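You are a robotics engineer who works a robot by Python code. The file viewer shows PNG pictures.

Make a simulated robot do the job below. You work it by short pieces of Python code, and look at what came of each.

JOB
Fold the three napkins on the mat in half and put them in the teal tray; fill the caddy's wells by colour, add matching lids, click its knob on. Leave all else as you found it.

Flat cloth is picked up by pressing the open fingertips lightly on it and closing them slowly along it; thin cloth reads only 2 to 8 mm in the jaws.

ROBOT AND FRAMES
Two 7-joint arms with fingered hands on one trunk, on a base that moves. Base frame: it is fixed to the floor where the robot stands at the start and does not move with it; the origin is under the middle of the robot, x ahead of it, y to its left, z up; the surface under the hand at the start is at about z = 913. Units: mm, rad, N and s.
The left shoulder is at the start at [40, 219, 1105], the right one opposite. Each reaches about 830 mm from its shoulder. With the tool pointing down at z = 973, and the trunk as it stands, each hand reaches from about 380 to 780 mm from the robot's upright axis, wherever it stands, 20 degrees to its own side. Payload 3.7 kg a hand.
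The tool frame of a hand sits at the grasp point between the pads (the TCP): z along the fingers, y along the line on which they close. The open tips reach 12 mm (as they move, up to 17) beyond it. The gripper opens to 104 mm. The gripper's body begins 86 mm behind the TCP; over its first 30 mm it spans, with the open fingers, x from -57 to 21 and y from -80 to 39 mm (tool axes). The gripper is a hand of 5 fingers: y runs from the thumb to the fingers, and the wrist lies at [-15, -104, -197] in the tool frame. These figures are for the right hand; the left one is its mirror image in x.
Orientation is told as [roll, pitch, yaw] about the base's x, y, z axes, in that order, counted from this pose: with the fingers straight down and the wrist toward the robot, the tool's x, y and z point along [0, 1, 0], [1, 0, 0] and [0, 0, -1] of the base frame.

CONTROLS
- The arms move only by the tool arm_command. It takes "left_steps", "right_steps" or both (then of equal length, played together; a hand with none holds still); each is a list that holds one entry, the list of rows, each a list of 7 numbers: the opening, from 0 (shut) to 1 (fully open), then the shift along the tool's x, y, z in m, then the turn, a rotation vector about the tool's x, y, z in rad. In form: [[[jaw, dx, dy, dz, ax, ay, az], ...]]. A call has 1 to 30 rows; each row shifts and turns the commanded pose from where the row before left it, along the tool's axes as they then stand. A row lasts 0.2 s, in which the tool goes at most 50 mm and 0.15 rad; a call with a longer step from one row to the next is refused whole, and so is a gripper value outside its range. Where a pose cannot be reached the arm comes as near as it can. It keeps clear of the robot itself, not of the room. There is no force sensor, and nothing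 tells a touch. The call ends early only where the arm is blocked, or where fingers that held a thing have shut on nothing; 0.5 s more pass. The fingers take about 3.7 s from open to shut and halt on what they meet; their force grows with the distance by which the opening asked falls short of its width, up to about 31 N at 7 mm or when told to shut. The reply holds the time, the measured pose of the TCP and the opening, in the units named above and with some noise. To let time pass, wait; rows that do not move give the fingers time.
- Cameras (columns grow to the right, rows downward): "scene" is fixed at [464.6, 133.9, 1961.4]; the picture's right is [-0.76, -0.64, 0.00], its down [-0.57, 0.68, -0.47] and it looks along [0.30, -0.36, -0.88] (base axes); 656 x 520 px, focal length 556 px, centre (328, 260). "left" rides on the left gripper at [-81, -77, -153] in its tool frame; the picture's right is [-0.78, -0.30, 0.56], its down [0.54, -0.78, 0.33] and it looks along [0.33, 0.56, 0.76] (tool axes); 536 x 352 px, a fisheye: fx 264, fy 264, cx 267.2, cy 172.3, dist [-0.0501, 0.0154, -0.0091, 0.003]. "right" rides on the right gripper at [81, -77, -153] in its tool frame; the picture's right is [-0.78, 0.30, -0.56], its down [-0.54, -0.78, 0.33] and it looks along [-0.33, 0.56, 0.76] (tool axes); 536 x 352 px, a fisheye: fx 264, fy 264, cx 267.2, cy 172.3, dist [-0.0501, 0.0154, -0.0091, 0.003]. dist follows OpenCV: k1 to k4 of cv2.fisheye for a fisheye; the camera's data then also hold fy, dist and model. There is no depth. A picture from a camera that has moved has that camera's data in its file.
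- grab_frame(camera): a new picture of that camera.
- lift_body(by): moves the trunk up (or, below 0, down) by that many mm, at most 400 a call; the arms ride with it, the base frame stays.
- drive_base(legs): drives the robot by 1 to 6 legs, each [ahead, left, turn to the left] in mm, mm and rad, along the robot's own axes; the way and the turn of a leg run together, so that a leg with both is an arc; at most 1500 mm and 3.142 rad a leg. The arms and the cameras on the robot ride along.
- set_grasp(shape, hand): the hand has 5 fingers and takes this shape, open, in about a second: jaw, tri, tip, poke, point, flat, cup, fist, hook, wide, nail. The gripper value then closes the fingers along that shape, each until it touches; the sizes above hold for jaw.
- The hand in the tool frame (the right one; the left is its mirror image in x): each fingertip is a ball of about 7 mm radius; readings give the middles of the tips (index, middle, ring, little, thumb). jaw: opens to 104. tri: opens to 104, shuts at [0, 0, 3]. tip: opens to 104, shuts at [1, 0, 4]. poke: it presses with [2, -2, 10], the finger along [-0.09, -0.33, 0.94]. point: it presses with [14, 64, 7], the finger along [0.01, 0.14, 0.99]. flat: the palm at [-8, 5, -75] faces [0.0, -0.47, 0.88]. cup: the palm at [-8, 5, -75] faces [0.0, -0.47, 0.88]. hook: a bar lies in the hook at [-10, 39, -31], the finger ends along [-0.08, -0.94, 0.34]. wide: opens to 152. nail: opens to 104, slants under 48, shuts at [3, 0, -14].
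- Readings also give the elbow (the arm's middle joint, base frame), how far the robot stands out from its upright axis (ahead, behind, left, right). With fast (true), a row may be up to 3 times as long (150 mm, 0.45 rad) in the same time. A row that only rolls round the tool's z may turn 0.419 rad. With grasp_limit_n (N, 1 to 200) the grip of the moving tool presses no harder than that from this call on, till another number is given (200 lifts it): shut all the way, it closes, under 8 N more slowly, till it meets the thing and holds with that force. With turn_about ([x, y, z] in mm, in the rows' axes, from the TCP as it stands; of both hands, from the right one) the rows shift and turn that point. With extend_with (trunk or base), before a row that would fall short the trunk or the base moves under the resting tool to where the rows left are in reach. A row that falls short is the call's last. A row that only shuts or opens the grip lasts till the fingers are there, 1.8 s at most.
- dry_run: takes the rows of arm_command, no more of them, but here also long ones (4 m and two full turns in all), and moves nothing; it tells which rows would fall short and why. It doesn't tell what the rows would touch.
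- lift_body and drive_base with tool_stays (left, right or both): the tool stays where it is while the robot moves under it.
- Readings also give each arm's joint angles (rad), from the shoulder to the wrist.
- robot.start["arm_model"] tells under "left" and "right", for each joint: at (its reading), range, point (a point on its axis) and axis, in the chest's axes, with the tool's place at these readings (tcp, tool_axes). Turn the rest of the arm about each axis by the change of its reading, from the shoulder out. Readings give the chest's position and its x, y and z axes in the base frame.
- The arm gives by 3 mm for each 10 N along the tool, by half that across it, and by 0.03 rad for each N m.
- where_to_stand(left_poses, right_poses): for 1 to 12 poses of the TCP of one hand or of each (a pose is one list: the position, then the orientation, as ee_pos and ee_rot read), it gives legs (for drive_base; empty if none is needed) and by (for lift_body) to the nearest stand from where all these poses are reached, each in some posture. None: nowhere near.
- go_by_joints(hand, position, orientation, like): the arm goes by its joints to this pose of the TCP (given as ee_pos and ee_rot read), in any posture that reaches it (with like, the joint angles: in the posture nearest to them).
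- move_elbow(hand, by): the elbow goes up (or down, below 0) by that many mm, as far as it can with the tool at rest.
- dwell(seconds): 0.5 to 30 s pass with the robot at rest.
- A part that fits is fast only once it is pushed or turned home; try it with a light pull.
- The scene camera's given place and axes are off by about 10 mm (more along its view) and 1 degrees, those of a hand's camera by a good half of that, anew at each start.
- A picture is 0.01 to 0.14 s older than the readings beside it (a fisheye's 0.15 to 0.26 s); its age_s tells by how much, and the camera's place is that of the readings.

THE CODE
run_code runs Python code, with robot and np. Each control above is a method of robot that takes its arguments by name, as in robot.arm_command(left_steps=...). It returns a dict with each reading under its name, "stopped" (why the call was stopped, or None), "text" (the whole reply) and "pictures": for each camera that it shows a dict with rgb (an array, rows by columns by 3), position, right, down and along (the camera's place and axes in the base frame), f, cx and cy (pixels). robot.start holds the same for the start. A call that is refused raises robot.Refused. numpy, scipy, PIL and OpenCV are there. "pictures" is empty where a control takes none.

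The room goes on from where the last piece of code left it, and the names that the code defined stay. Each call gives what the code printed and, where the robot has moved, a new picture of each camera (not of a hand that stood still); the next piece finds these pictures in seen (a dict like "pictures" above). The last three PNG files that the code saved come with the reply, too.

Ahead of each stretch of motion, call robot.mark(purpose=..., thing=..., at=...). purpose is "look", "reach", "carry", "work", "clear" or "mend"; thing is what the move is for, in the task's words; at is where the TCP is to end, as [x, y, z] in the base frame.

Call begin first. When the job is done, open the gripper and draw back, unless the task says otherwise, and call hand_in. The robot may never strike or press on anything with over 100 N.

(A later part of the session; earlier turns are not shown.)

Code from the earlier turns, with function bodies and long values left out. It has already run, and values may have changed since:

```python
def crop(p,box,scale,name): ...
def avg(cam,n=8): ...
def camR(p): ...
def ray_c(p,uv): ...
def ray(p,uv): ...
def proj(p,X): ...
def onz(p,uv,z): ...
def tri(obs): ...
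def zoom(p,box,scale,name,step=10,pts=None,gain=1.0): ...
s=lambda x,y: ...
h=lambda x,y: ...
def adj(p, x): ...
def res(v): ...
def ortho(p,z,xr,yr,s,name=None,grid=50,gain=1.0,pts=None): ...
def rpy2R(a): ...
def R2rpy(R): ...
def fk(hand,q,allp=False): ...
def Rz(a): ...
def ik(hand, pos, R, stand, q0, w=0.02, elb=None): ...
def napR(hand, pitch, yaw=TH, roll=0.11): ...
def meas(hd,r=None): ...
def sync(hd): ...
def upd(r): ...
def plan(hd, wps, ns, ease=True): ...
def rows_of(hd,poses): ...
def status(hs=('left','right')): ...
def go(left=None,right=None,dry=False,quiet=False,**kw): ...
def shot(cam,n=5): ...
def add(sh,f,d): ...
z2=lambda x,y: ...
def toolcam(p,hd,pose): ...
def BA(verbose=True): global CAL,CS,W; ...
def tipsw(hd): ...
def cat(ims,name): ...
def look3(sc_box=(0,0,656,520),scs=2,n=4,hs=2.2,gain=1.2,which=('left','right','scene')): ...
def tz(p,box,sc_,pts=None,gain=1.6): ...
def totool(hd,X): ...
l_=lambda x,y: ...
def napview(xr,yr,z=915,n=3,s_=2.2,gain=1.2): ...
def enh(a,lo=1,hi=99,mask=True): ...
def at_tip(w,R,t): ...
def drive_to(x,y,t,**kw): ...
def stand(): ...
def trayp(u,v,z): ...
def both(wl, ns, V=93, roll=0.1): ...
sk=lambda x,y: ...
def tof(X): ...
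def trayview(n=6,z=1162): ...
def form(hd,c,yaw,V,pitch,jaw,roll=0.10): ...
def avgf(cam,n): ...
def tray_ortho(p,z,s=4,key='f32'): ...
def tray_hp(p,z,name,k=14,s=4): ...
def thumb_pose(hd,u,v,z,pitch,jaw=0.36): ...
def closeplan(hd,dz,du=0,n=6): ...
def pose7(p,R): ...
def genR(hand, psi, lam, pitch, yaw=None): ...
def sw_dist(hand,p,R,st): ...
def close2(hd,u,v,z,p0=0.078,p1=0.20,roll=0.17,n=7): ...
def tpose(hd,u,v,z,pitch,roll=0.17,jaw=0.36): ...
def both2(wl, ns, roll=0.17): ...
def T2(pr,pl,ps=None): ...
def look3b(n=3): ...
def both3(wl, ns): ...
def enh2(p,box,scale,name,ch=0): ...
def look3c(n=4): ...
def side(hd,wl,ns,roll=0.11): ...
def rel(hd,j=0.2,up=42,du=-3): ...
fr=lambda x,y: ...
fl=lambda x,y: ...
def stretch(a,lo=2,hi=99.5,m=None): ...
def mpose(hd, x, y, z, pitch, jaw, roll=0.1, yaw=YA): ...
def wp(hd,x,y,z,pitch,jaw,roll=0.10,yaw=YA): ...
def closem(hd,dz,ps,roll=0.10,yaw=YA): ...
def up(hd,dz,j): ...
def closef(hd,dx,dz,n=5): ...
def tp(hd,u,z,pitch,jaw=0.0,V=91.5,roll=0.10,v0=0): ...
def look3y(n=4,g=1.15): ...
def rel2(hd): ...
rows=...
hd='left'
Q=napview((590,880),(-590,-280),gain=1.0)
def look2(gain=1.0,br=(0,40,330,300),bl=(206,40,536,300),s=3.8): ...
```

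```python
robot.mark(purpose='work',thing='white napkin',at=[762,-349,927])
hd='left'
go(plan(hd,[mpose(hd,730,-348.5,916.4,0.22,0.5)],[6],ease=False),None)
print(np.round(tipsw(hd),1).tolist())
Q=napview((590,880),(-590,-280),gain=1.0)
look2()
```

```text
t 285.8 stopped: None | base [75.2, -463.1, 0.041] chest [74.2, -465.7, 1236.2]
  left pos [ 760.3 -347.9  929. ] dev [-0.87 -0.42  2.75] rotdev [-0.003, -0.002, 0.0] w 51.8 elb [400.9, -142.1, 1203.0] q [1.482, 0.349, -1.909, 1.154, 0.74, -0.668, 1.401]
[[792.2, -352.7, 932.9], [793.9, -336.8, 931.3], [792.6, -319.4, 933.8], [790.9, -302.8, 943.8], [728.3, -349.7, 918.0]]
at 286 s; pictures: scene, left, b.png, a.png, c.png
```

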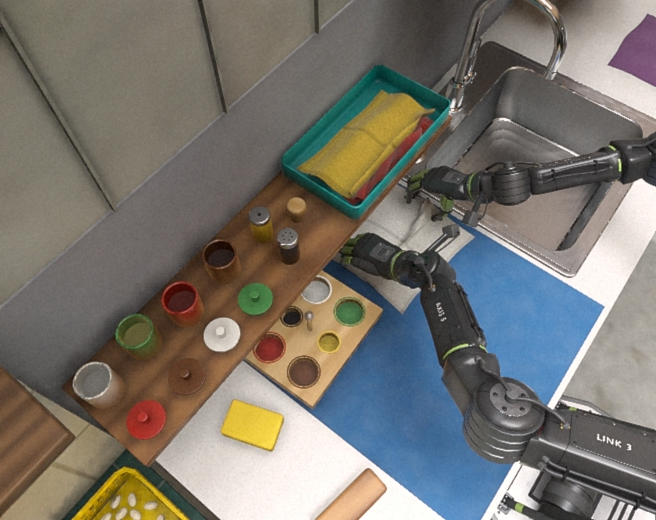

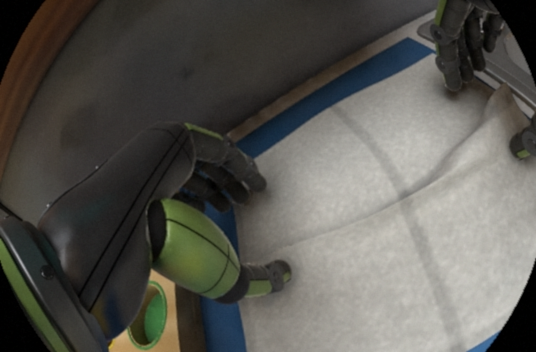

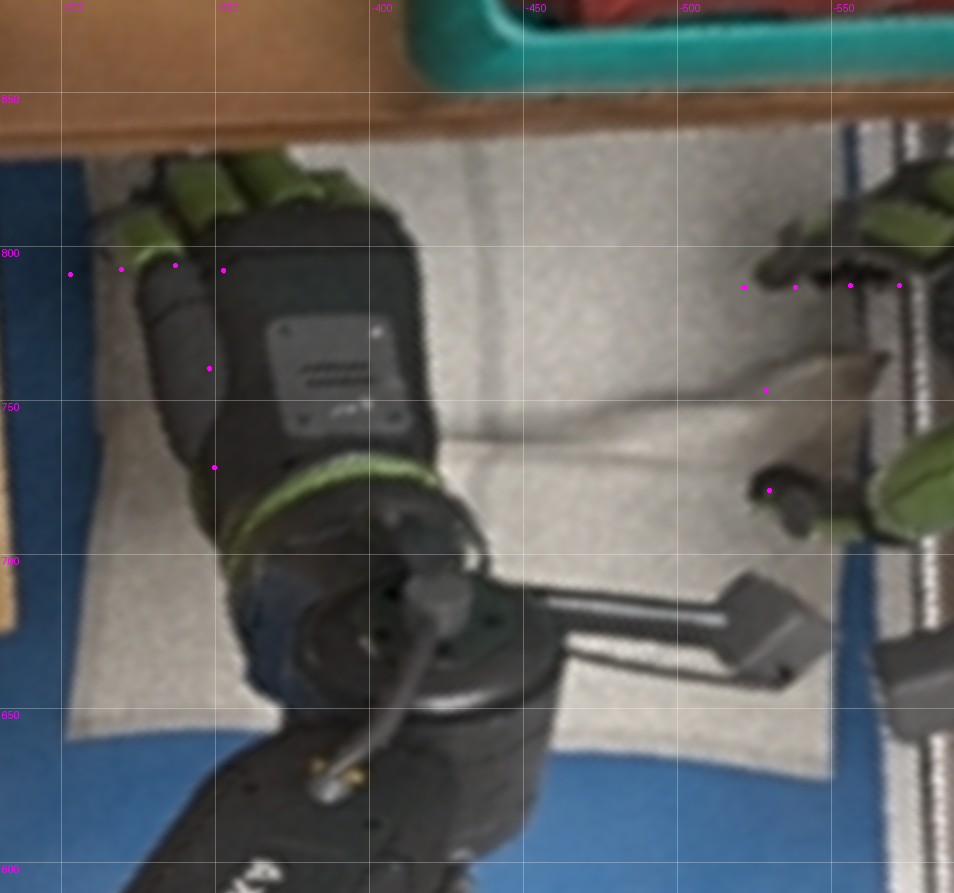

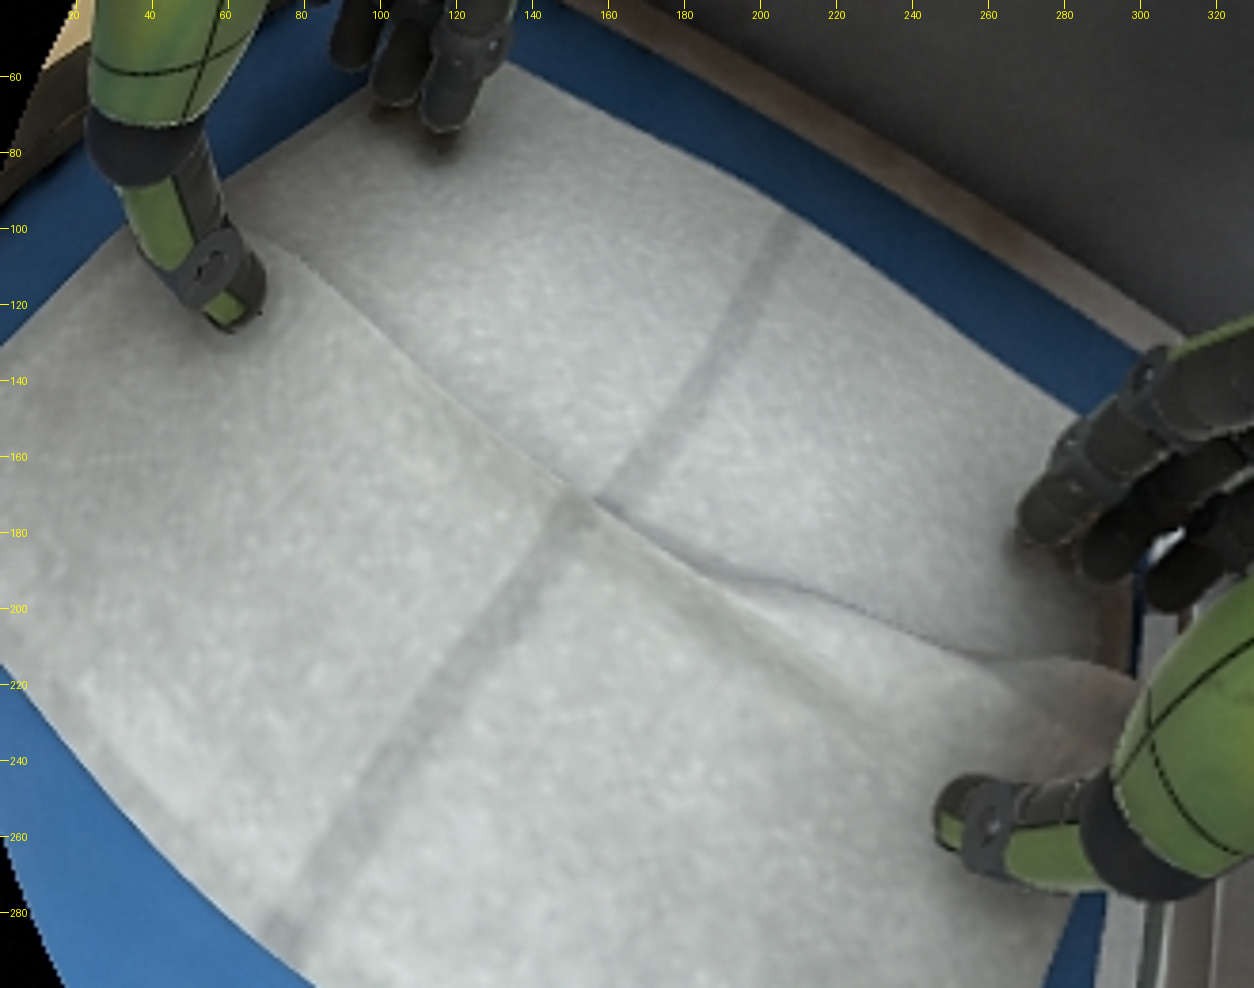

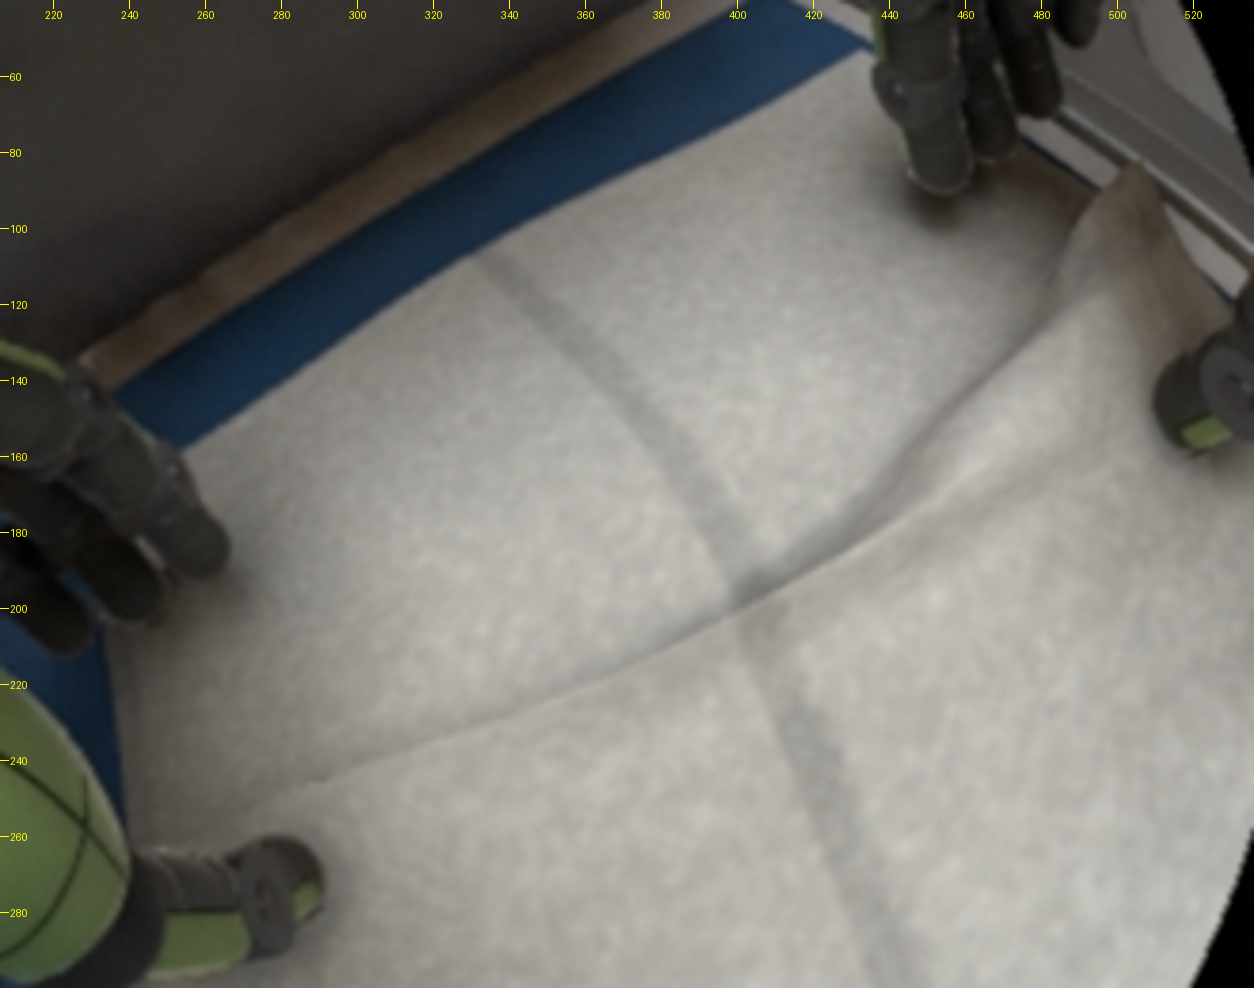

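```python
robot.mark(purpose='mend',thing='white napkin',at=[724,-349,927])
hd='left'
go(plan(hd,[mpose(hd,690,-349.5,916.4,0.22,0.5)],[12],ease=False),None)
print(np.round(tipsw(hd),1).tolist())
Q=napview((590,880),(-590,-280),gain=1.0)
zoom(Q['right'],(0,40,330,300),3.8,'c.png',gain=1.0,step=20)
```

```text
t 288.5 stopped: None | base [75.2, -463.1, 0.041] chest [75.0, -465.6, 1236.0]
  left pos [ 723.1 -348.5  929.3] dev [ 1.93 -0.02  3.05] rotdev [-0.003, -0.009, 0.0] w 52.5 elb [390.1, -114.0, 1201.8] q [1.473, 0.445, -1.883, 1.381, 0.597, -0.784, 1.527]
[[755.0, -353.3, 933.4], [756.7, -337.4, 931.8], [755.4, -320.0, 934.3], [753.6, -303.4, 944.3], [691.1, -350.3, 918.1]]
at 289 s; pictures: scene, left, a.png, b.png, c.png
```

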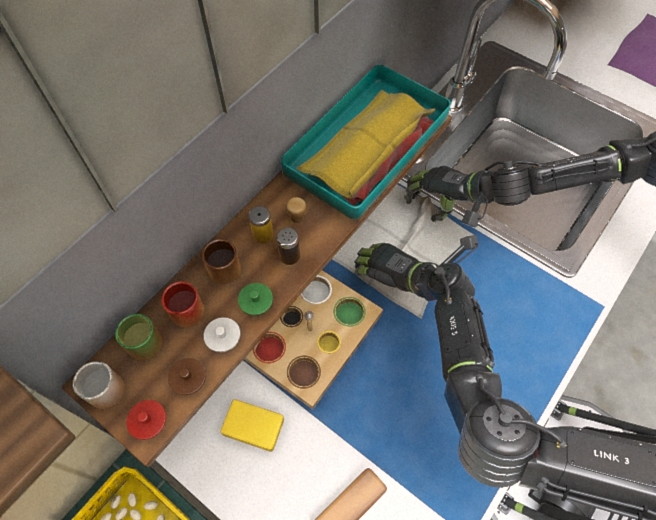

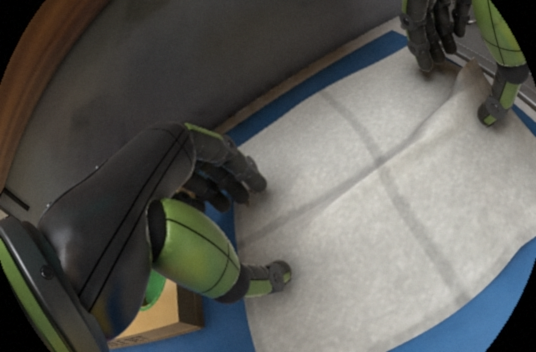

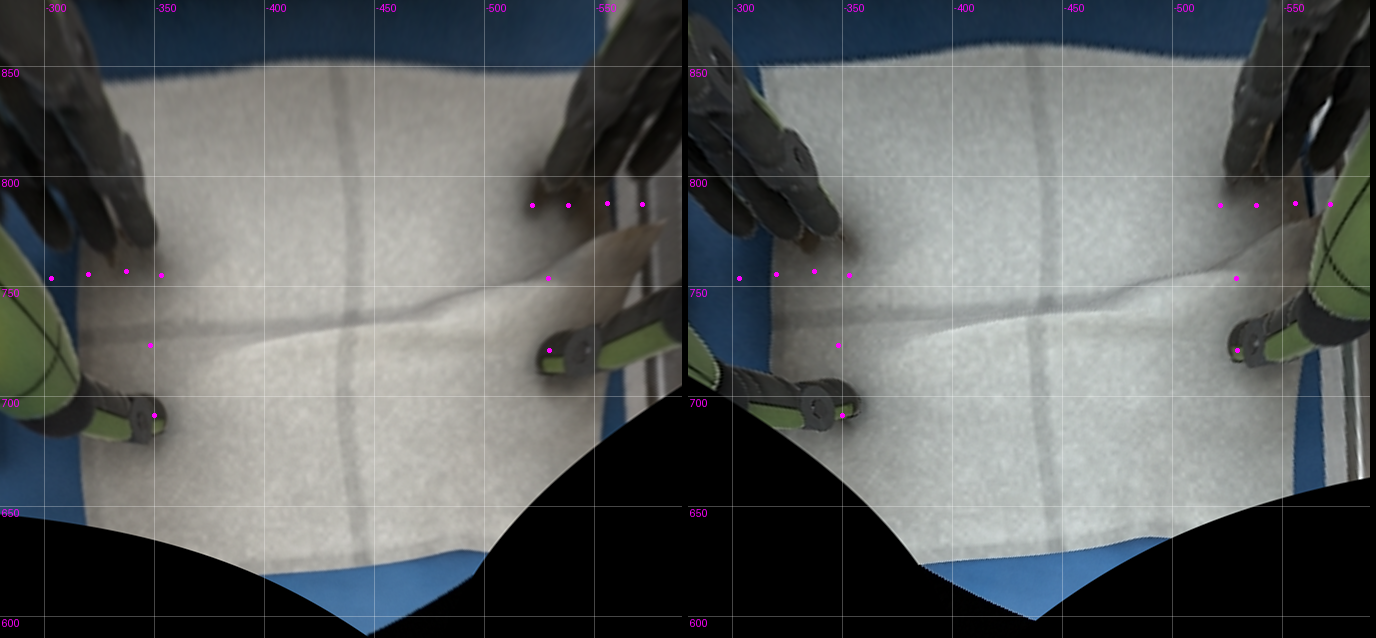

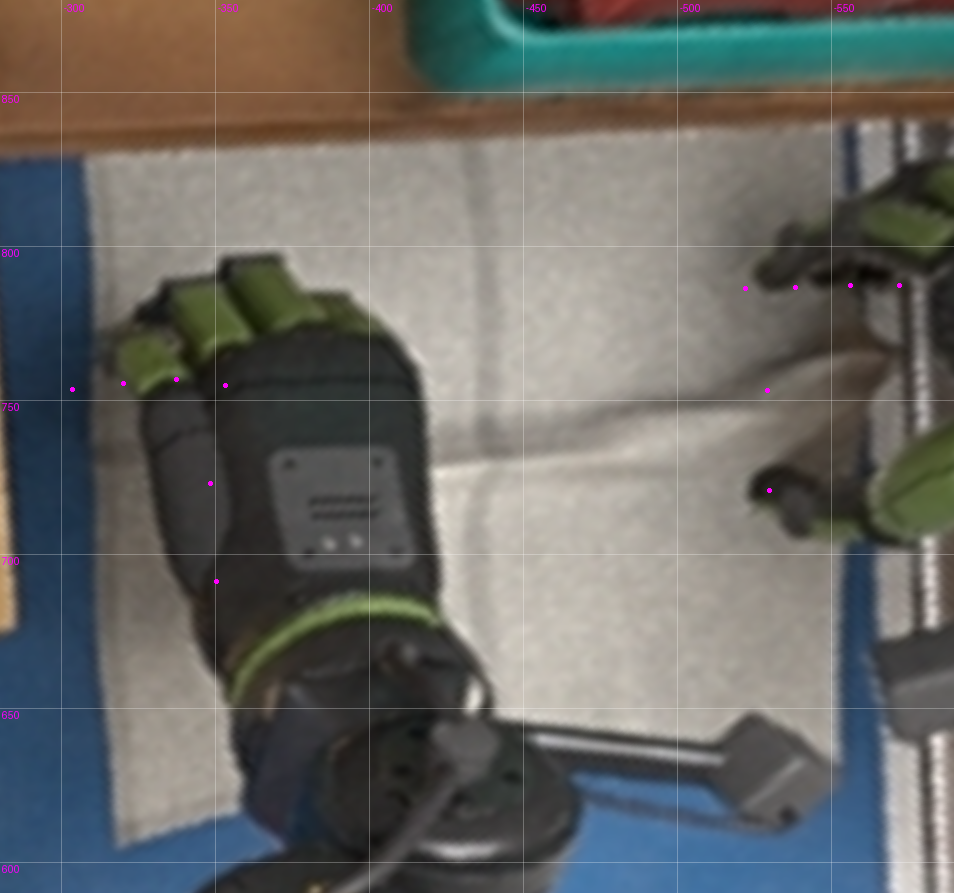

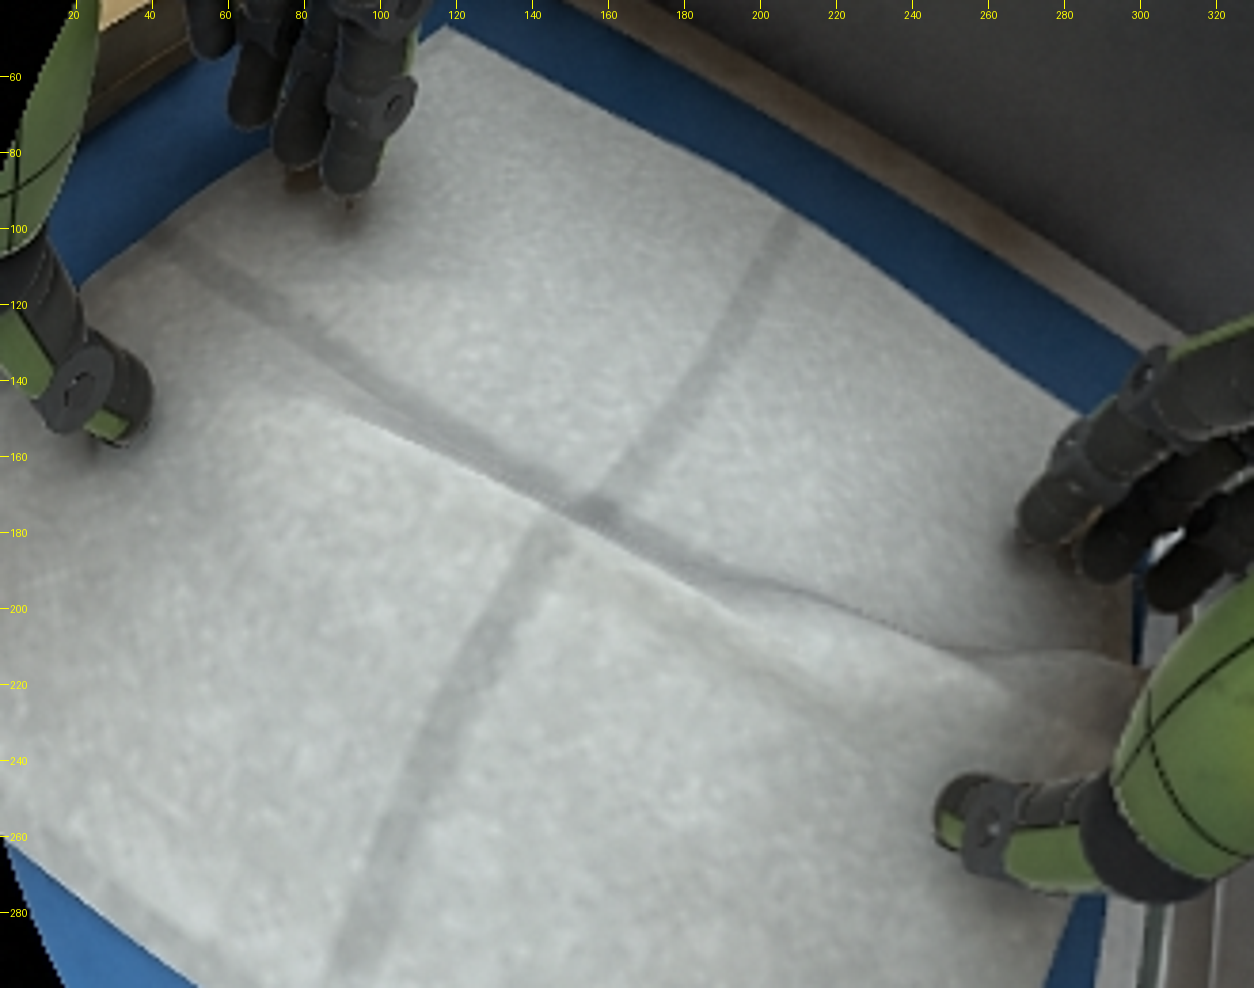

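```python
robot.mark(purpose='mend',thing='white napkin',at=[740,-349,927])
hd='left'
rows=plan(hd,[mpose(hd,692,-349.5,925,0.22,0.5),mpose(hd,706,-350,925,0.22,0.5),mpose(hd,709,-350,916.1,0.22,0.5)],[2,2,3])
go(rows,None)
print(np.round(tipsw(hd),1).tolist())
robot.mark(purpose='work',thing='white napkin',at=[758,-349,927])
go(plan(hd,[mpose(hd,727,-349.5,916.2,0.22,0.5)],[8],ease=False),None)
print(np.round(tipsw(hd),1).tolist())
Q=napview((590,880),(-590,-280),gain=1.0)
look2()
```

```text
t 290.4 stopped: None | base [75.2, -463.1, 0.041] chest [74.0, -465.7, 1236.1]
  left pos [ 740.1 -349.7  929.5] dev [-0.07 -0.72  3.55] rotdev [-0.003, -0.003, -0.002] w 52.8 elb [396.1, -128.0, 1203.0] q [1.48, 0.398, -1.897, 1.276, 0.663, -0.73, 1.471]
[[772.0, -354.5, 933.4], [773.7, -338.7, 931.8], [772.4, -321.3, 934.3], [770.8, -304.7, 944.4], [706.7, -350.4, 918.7]]
t 292.5 stopped: None | base [75.2, -463.1, 0.041] chest [74.3, -465.9, 1236.0]
  left pos [ 757.4 -350.1  928. ] dev [-0.77 -1.62  1.95] rotdev [-0.003, -0.0, 0.0] w 50.9 elb [400.1, -140.8, 1200.0] q [1.471, 0.354, -1.892, 1.169, 0.721, -0.684, 1.405]
[[789.3, -354.9, 931.8], [791.0, -339.0, 930.2], [789.7, -321.6, 932.7], [788.1, -305.0, 942.8], [727.0, -352.7, 918.5]]
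at 292 s; pictures: scene, left, b.png, a.png, c.png
```

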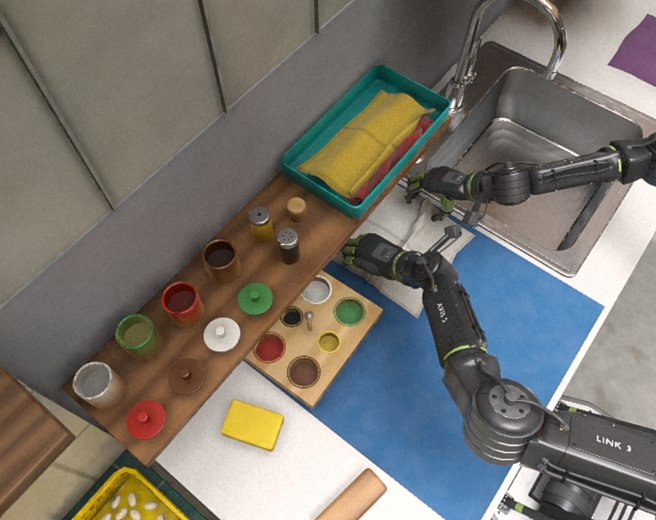

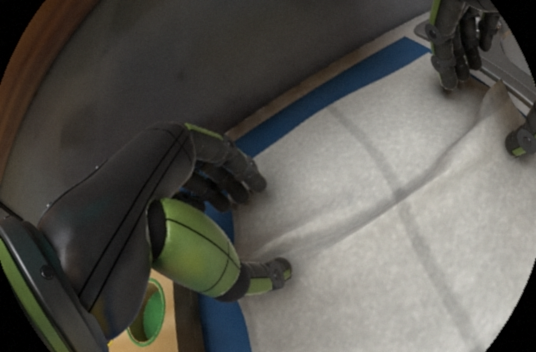

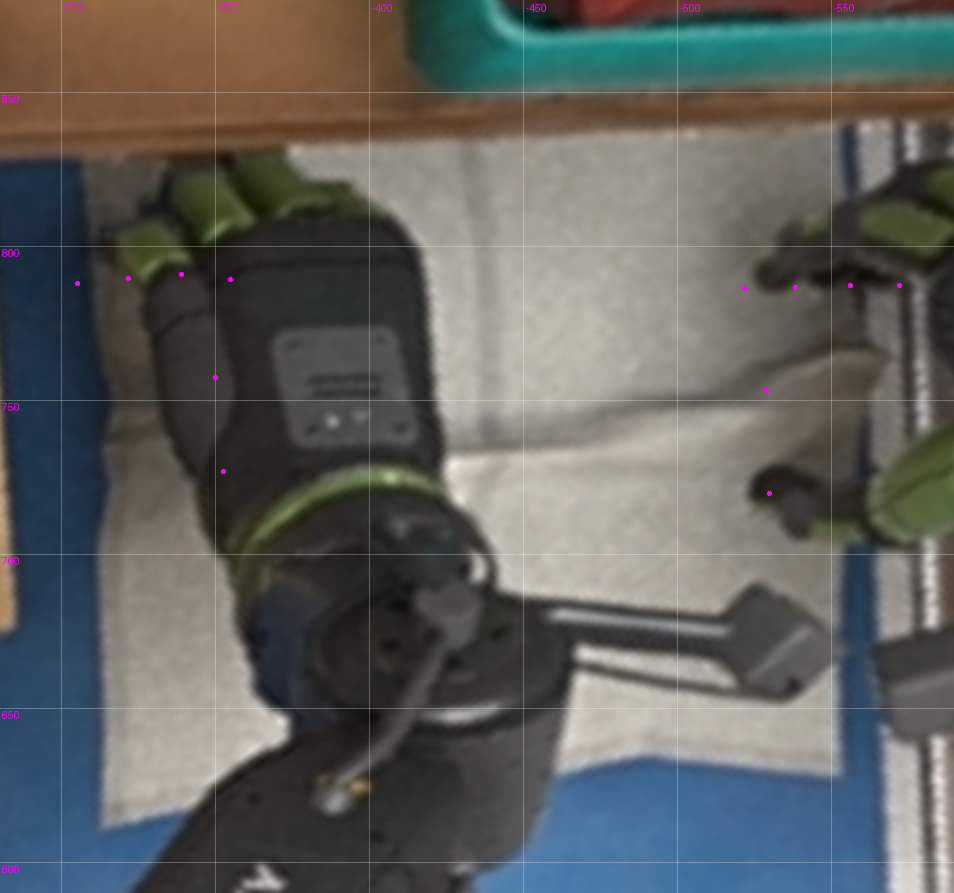

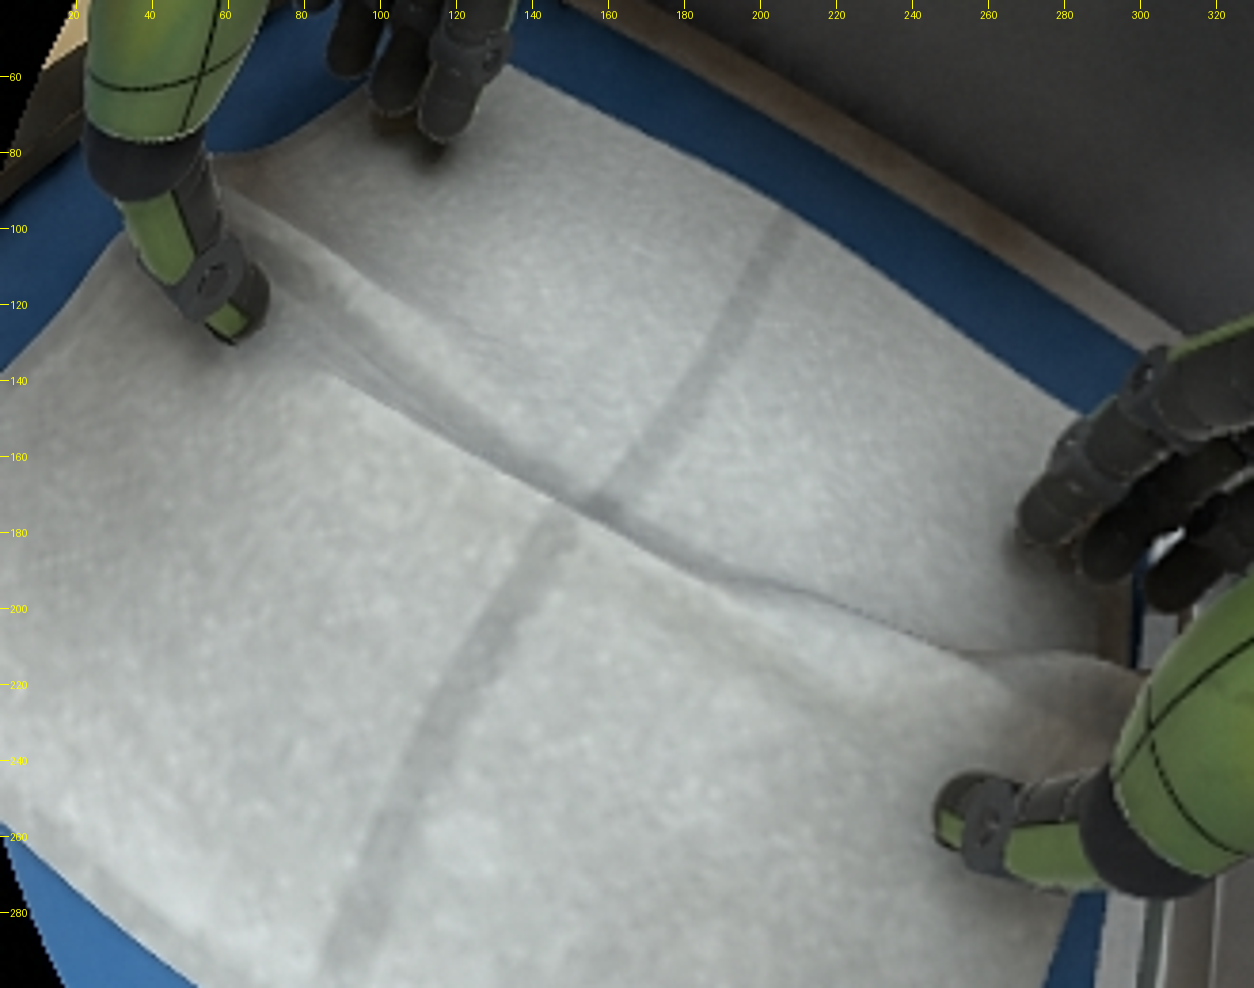

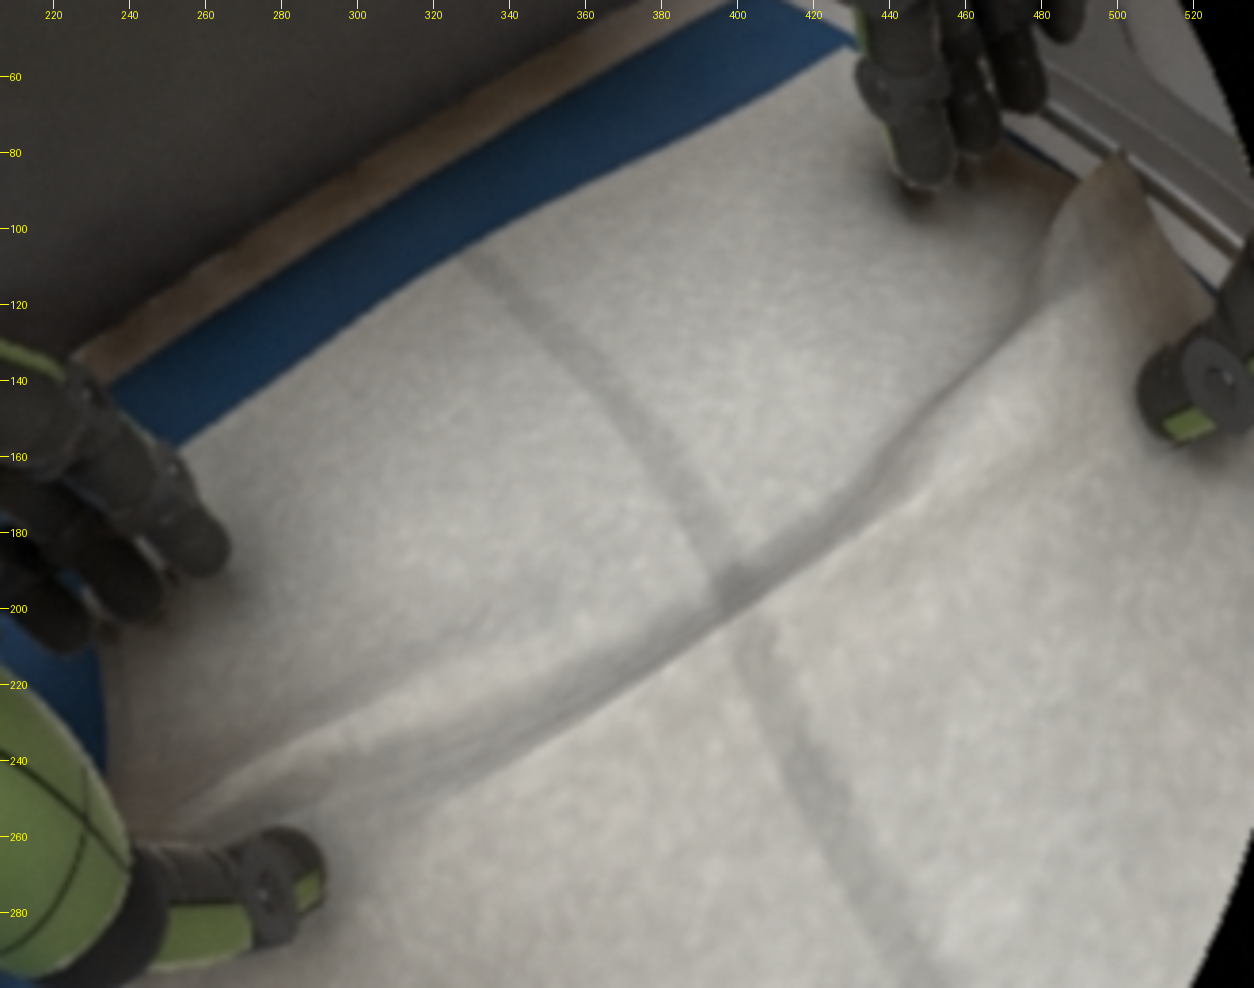

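```python
pts=list(tipsw('left'))+list(tipsw('right'))
ortho(Q['left'],915,(670,810),(-600,-280),4.0,'a.png',gain=1.15,pts=pts,grid=10)
ortho(Q['right'],915,(670,810),(-600,-280),4.0,'b.png',gain=1.15,pts=pts,grid=10)
zoom(Q['right'],(20,60,150,160),9.5,'c.png',gain=1.3,step=10)
print(Q['left']['position'],Q['right']['position'])
```

```text
[ 654.98 -419.8  1061.17] [ 630.97 -464.73 1071.77]
at 292 s; pictures: a.png, b.png, c.png
```

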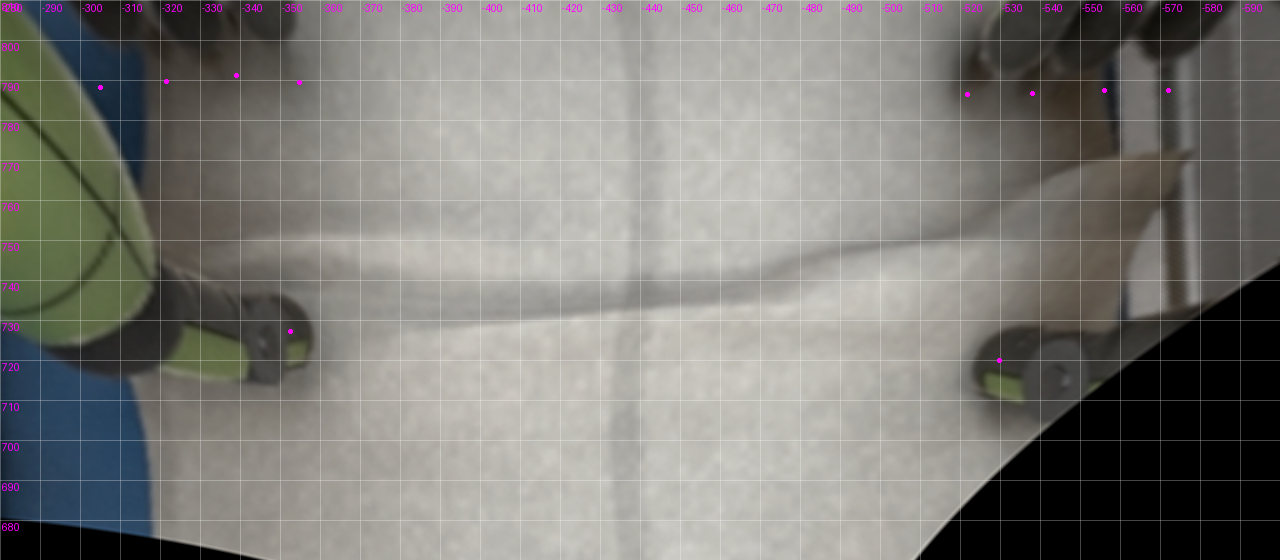

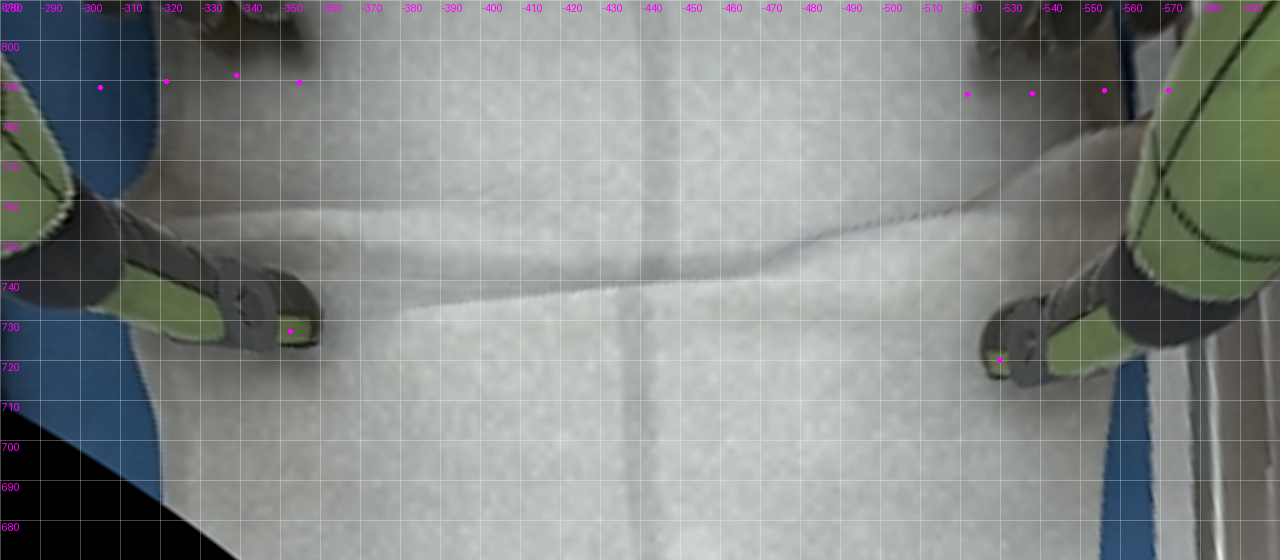

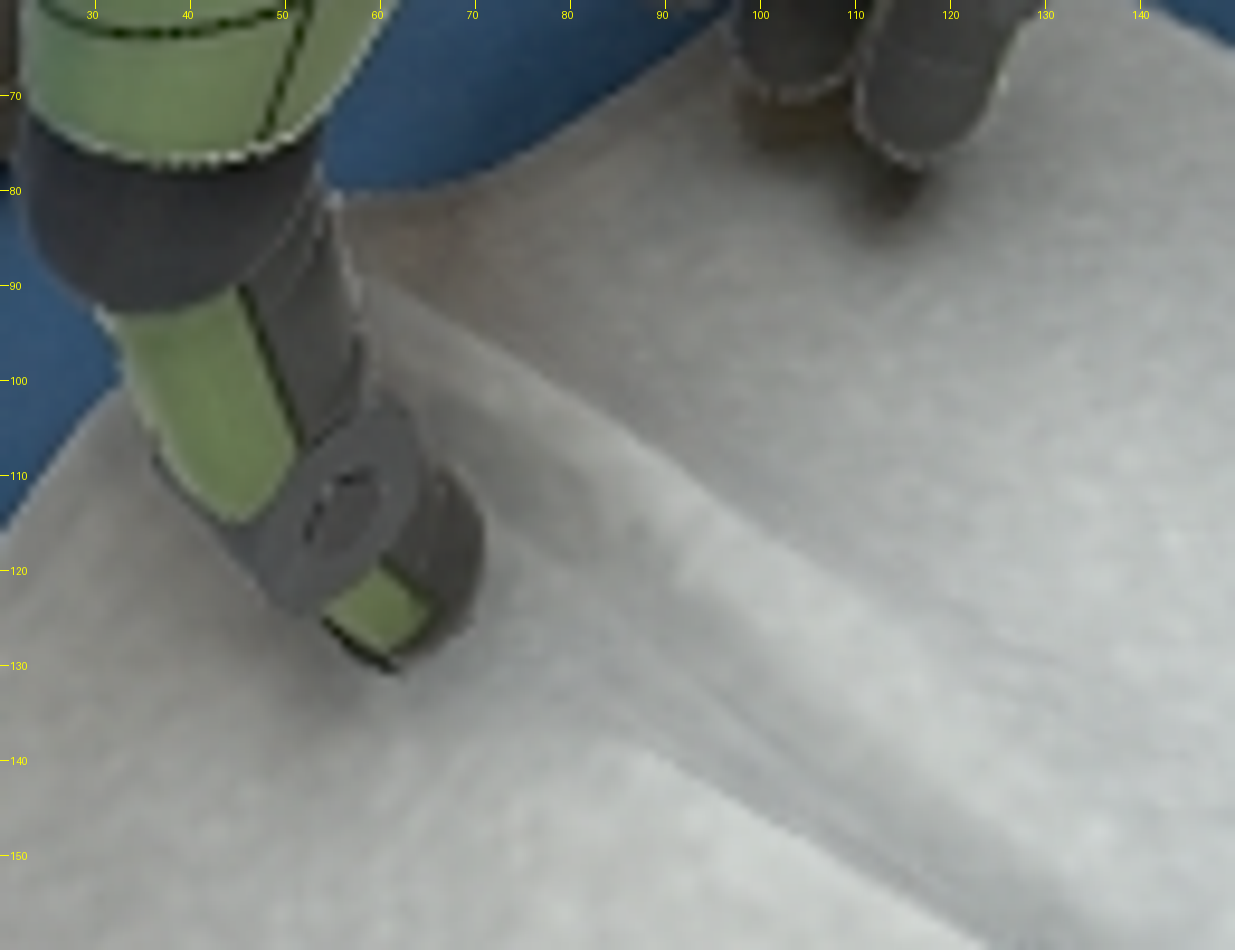

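```python
robot.mark(purpose='reach',thing='white napkin',at=[740,-439,921])
L=plan('left',[mpose('left',725,-349,923,0.20,0.48),mpose('left',715,-348,923,0.13,0.38),mpose('left',713,-348,916.4,0.08,0.33)],[2,3,3])
Rr=plan('right',[mpose('right',723,-528.5,919.2,0.19,0.46),mpose('right',723,-528.5,919.2,0.12,0.34),mpose('right',723,-528.5,919.2,0.08,0.28)],[2,3,3])
go(L,Rr)
for hd in ('left','right'): print(hd,np.round(tipsw(hd),1).tolist())
Q=napview((590,880),(-590,-280),gain=1.0)
look2()
```

```text
t 294.7 stopped: None | base [75.2, -463.1, 0.041] chest [76.2, -465.7, 1235.9]
  left pos [ 736.7 -348.2  921.1] dev [ 0.27 -0.98  0.01] rotdev [0.0, -0.004, 0.001] w 28.2 elb [401.0, -140.0, 1212.1] q [1.511, 0.356, -1.922, 1.18, 0.96, -0.724, 1.26]
  right pos [ 743.3 -529.5  922.9] dev [ 0.12 -1.05 -0.48] rotdev [-0.002, -0.002, 0.001] w 18.9 elb [410.9, -771.0, 1143.9] q [1.25, 0.382, -1.429, 1.189, 0.731, -0.948, 1.044]
left [[755.0, -353.7, 920.1], [757.5, -336.7, 919.2], [754.7, -320.0, 918.4], [756.0, -303.5, 930.6], [726.2, -349.3, 920.5]]
right [[754.8, -523.4, 921.6], [760.1, -539.8, 920.3], [756.4, -555.9, 920.6], [758.6, -572.8, 931.3], [734.2, -528.4, 921.0]]
at 296 s; pictures: scene, right, left, b.png, a.png, c.png
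```

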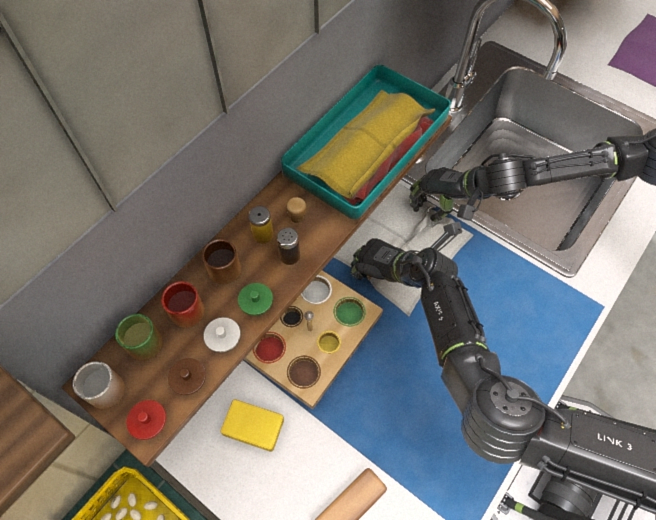

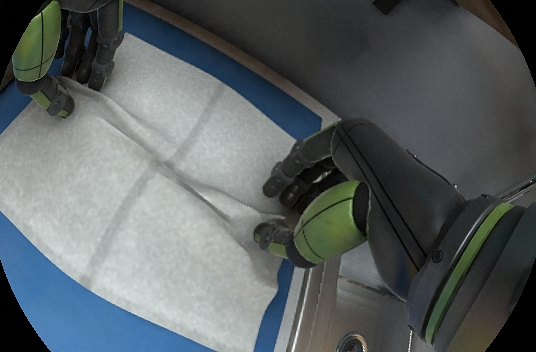

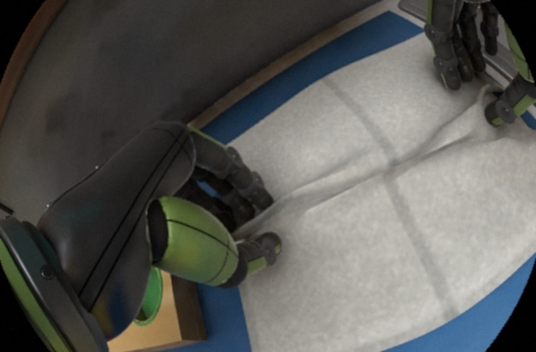

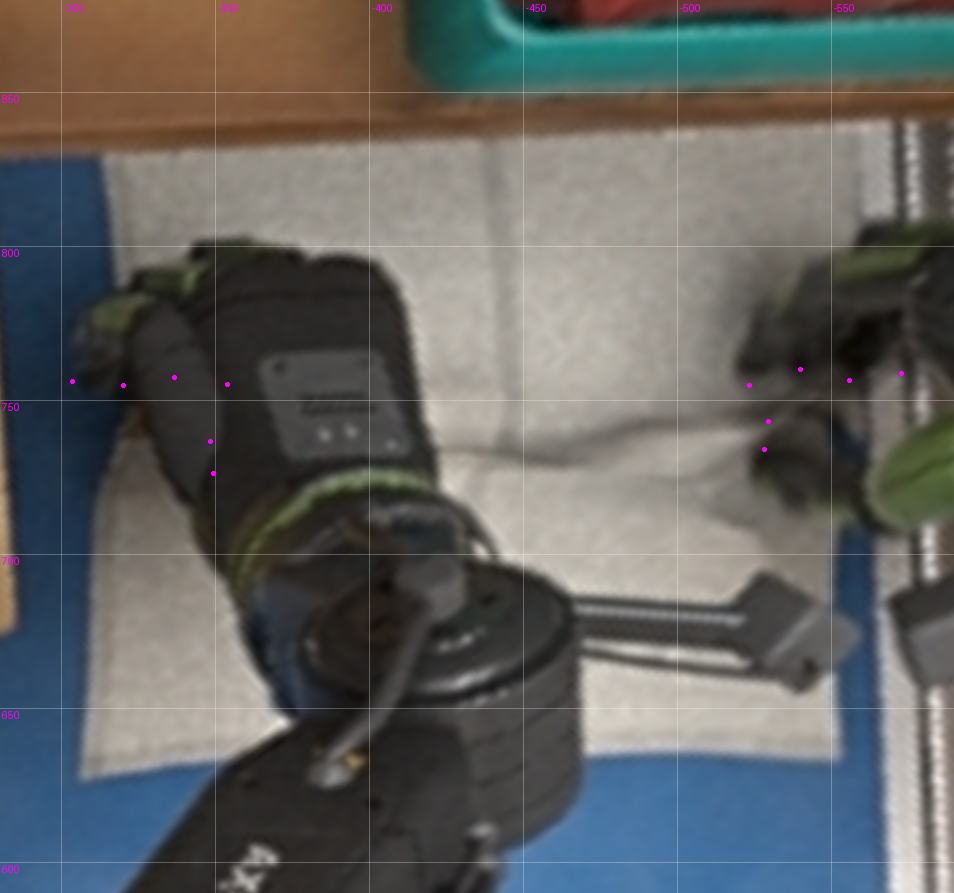

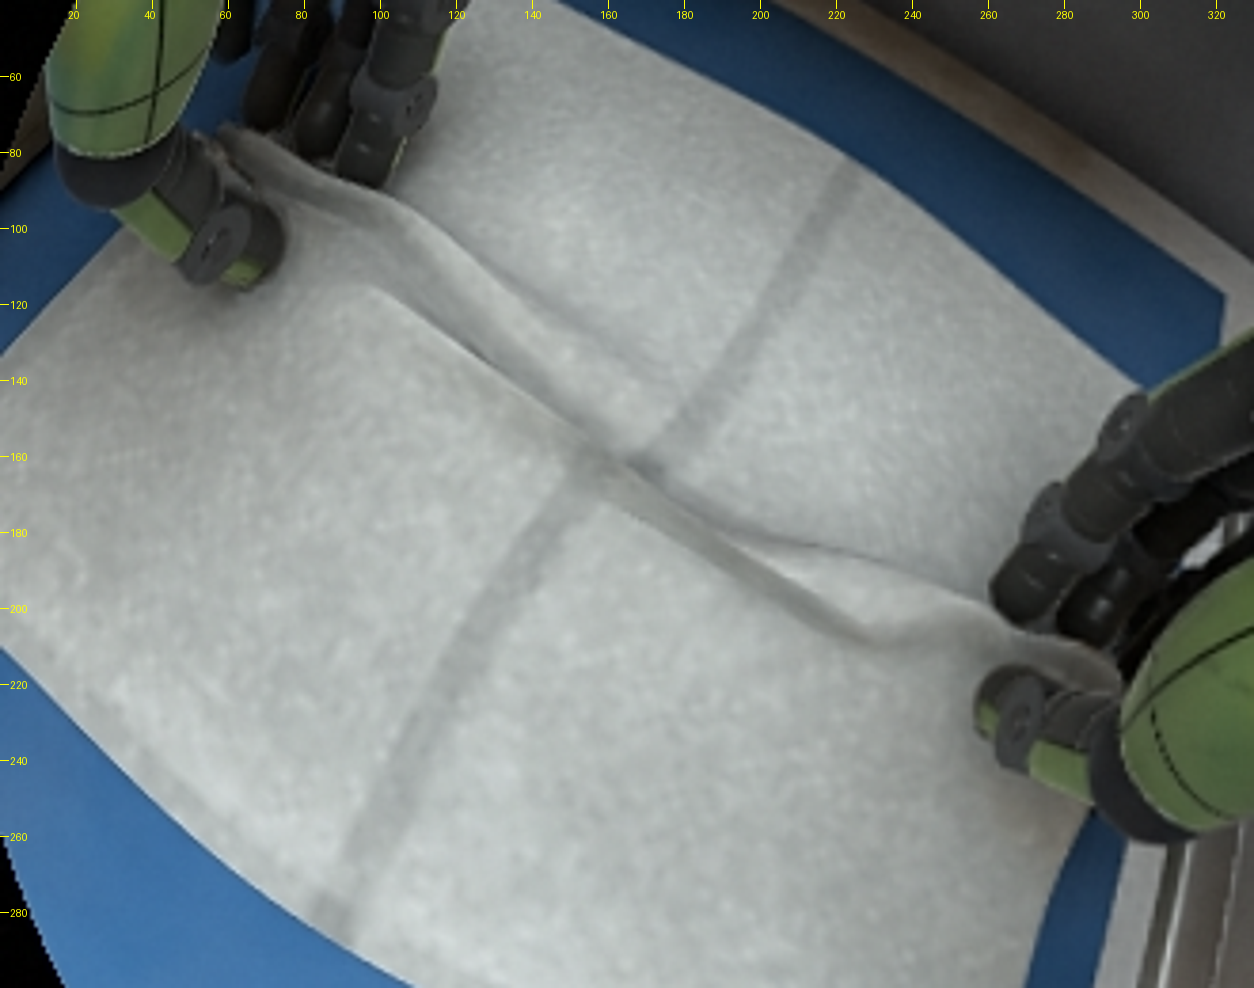

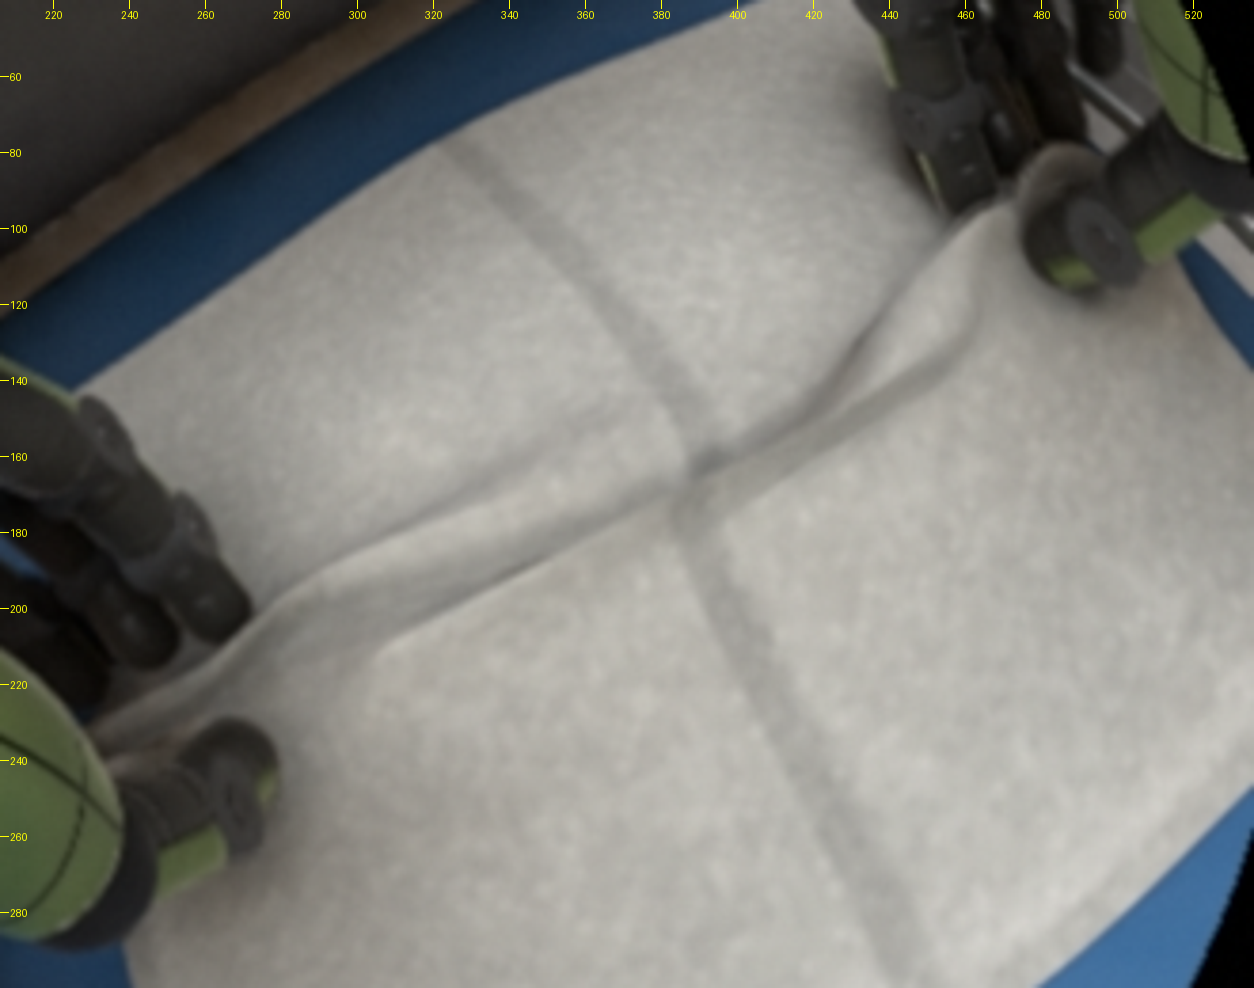

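```python
robot.mark(purpose='work',thing='white napkin',at=[743,-439,921])
go(closef('left',6,-0.8),closef('right',2,-0.8),grasp_limit_n=18)
for hd in ('left','right'): print(hd,np.round(tipsw(hd),1).tolist())
Q={c:shot(c,3) for c in('left','right')}
look2()
```

```text
t 297.3 stopped: None | base [75.2, -463.1, 0.041] chest [73.9, -465.8, 1236.1]
  left pos [ 742.6 -348.2  922.1] dev [ 0.17 -0.98  1.81] rotdev [0.0, -0.009, 0.001] w 7.2 elb [402.9, -145.0, 1209.9] q [1.504, 0.34, -1.915, 1.134, 0.983, -0.71, 1.225]
  right pos [ 743.8 -529.   926.3] dev [-1.38 -0.55  3.72] rotdev [-0.001, 0.002, 0.001] w 2.6 elb [412.1, -768.8, 1145.1] q [1.255, 0.374, -1.426, 1.171, 0.745, -0.946, 1.028]
left [[754.3, -353.1, 920.0], [753.5, -337.9, 918.7], [749.0, -320.2, 919.9], [749.3, -305.1, 930.8], [740.0, -348.8, 921.5]]
right [[744.0, -522.3, 924.2], [745.5, -539.7, 921.5], [744.1, -557.7, 923.1], [746.3, -573.0, 934.4], [720.2, -529.6, 920.5]]
at 298 s; pictures: scene, right, left, a.png, c.png
```

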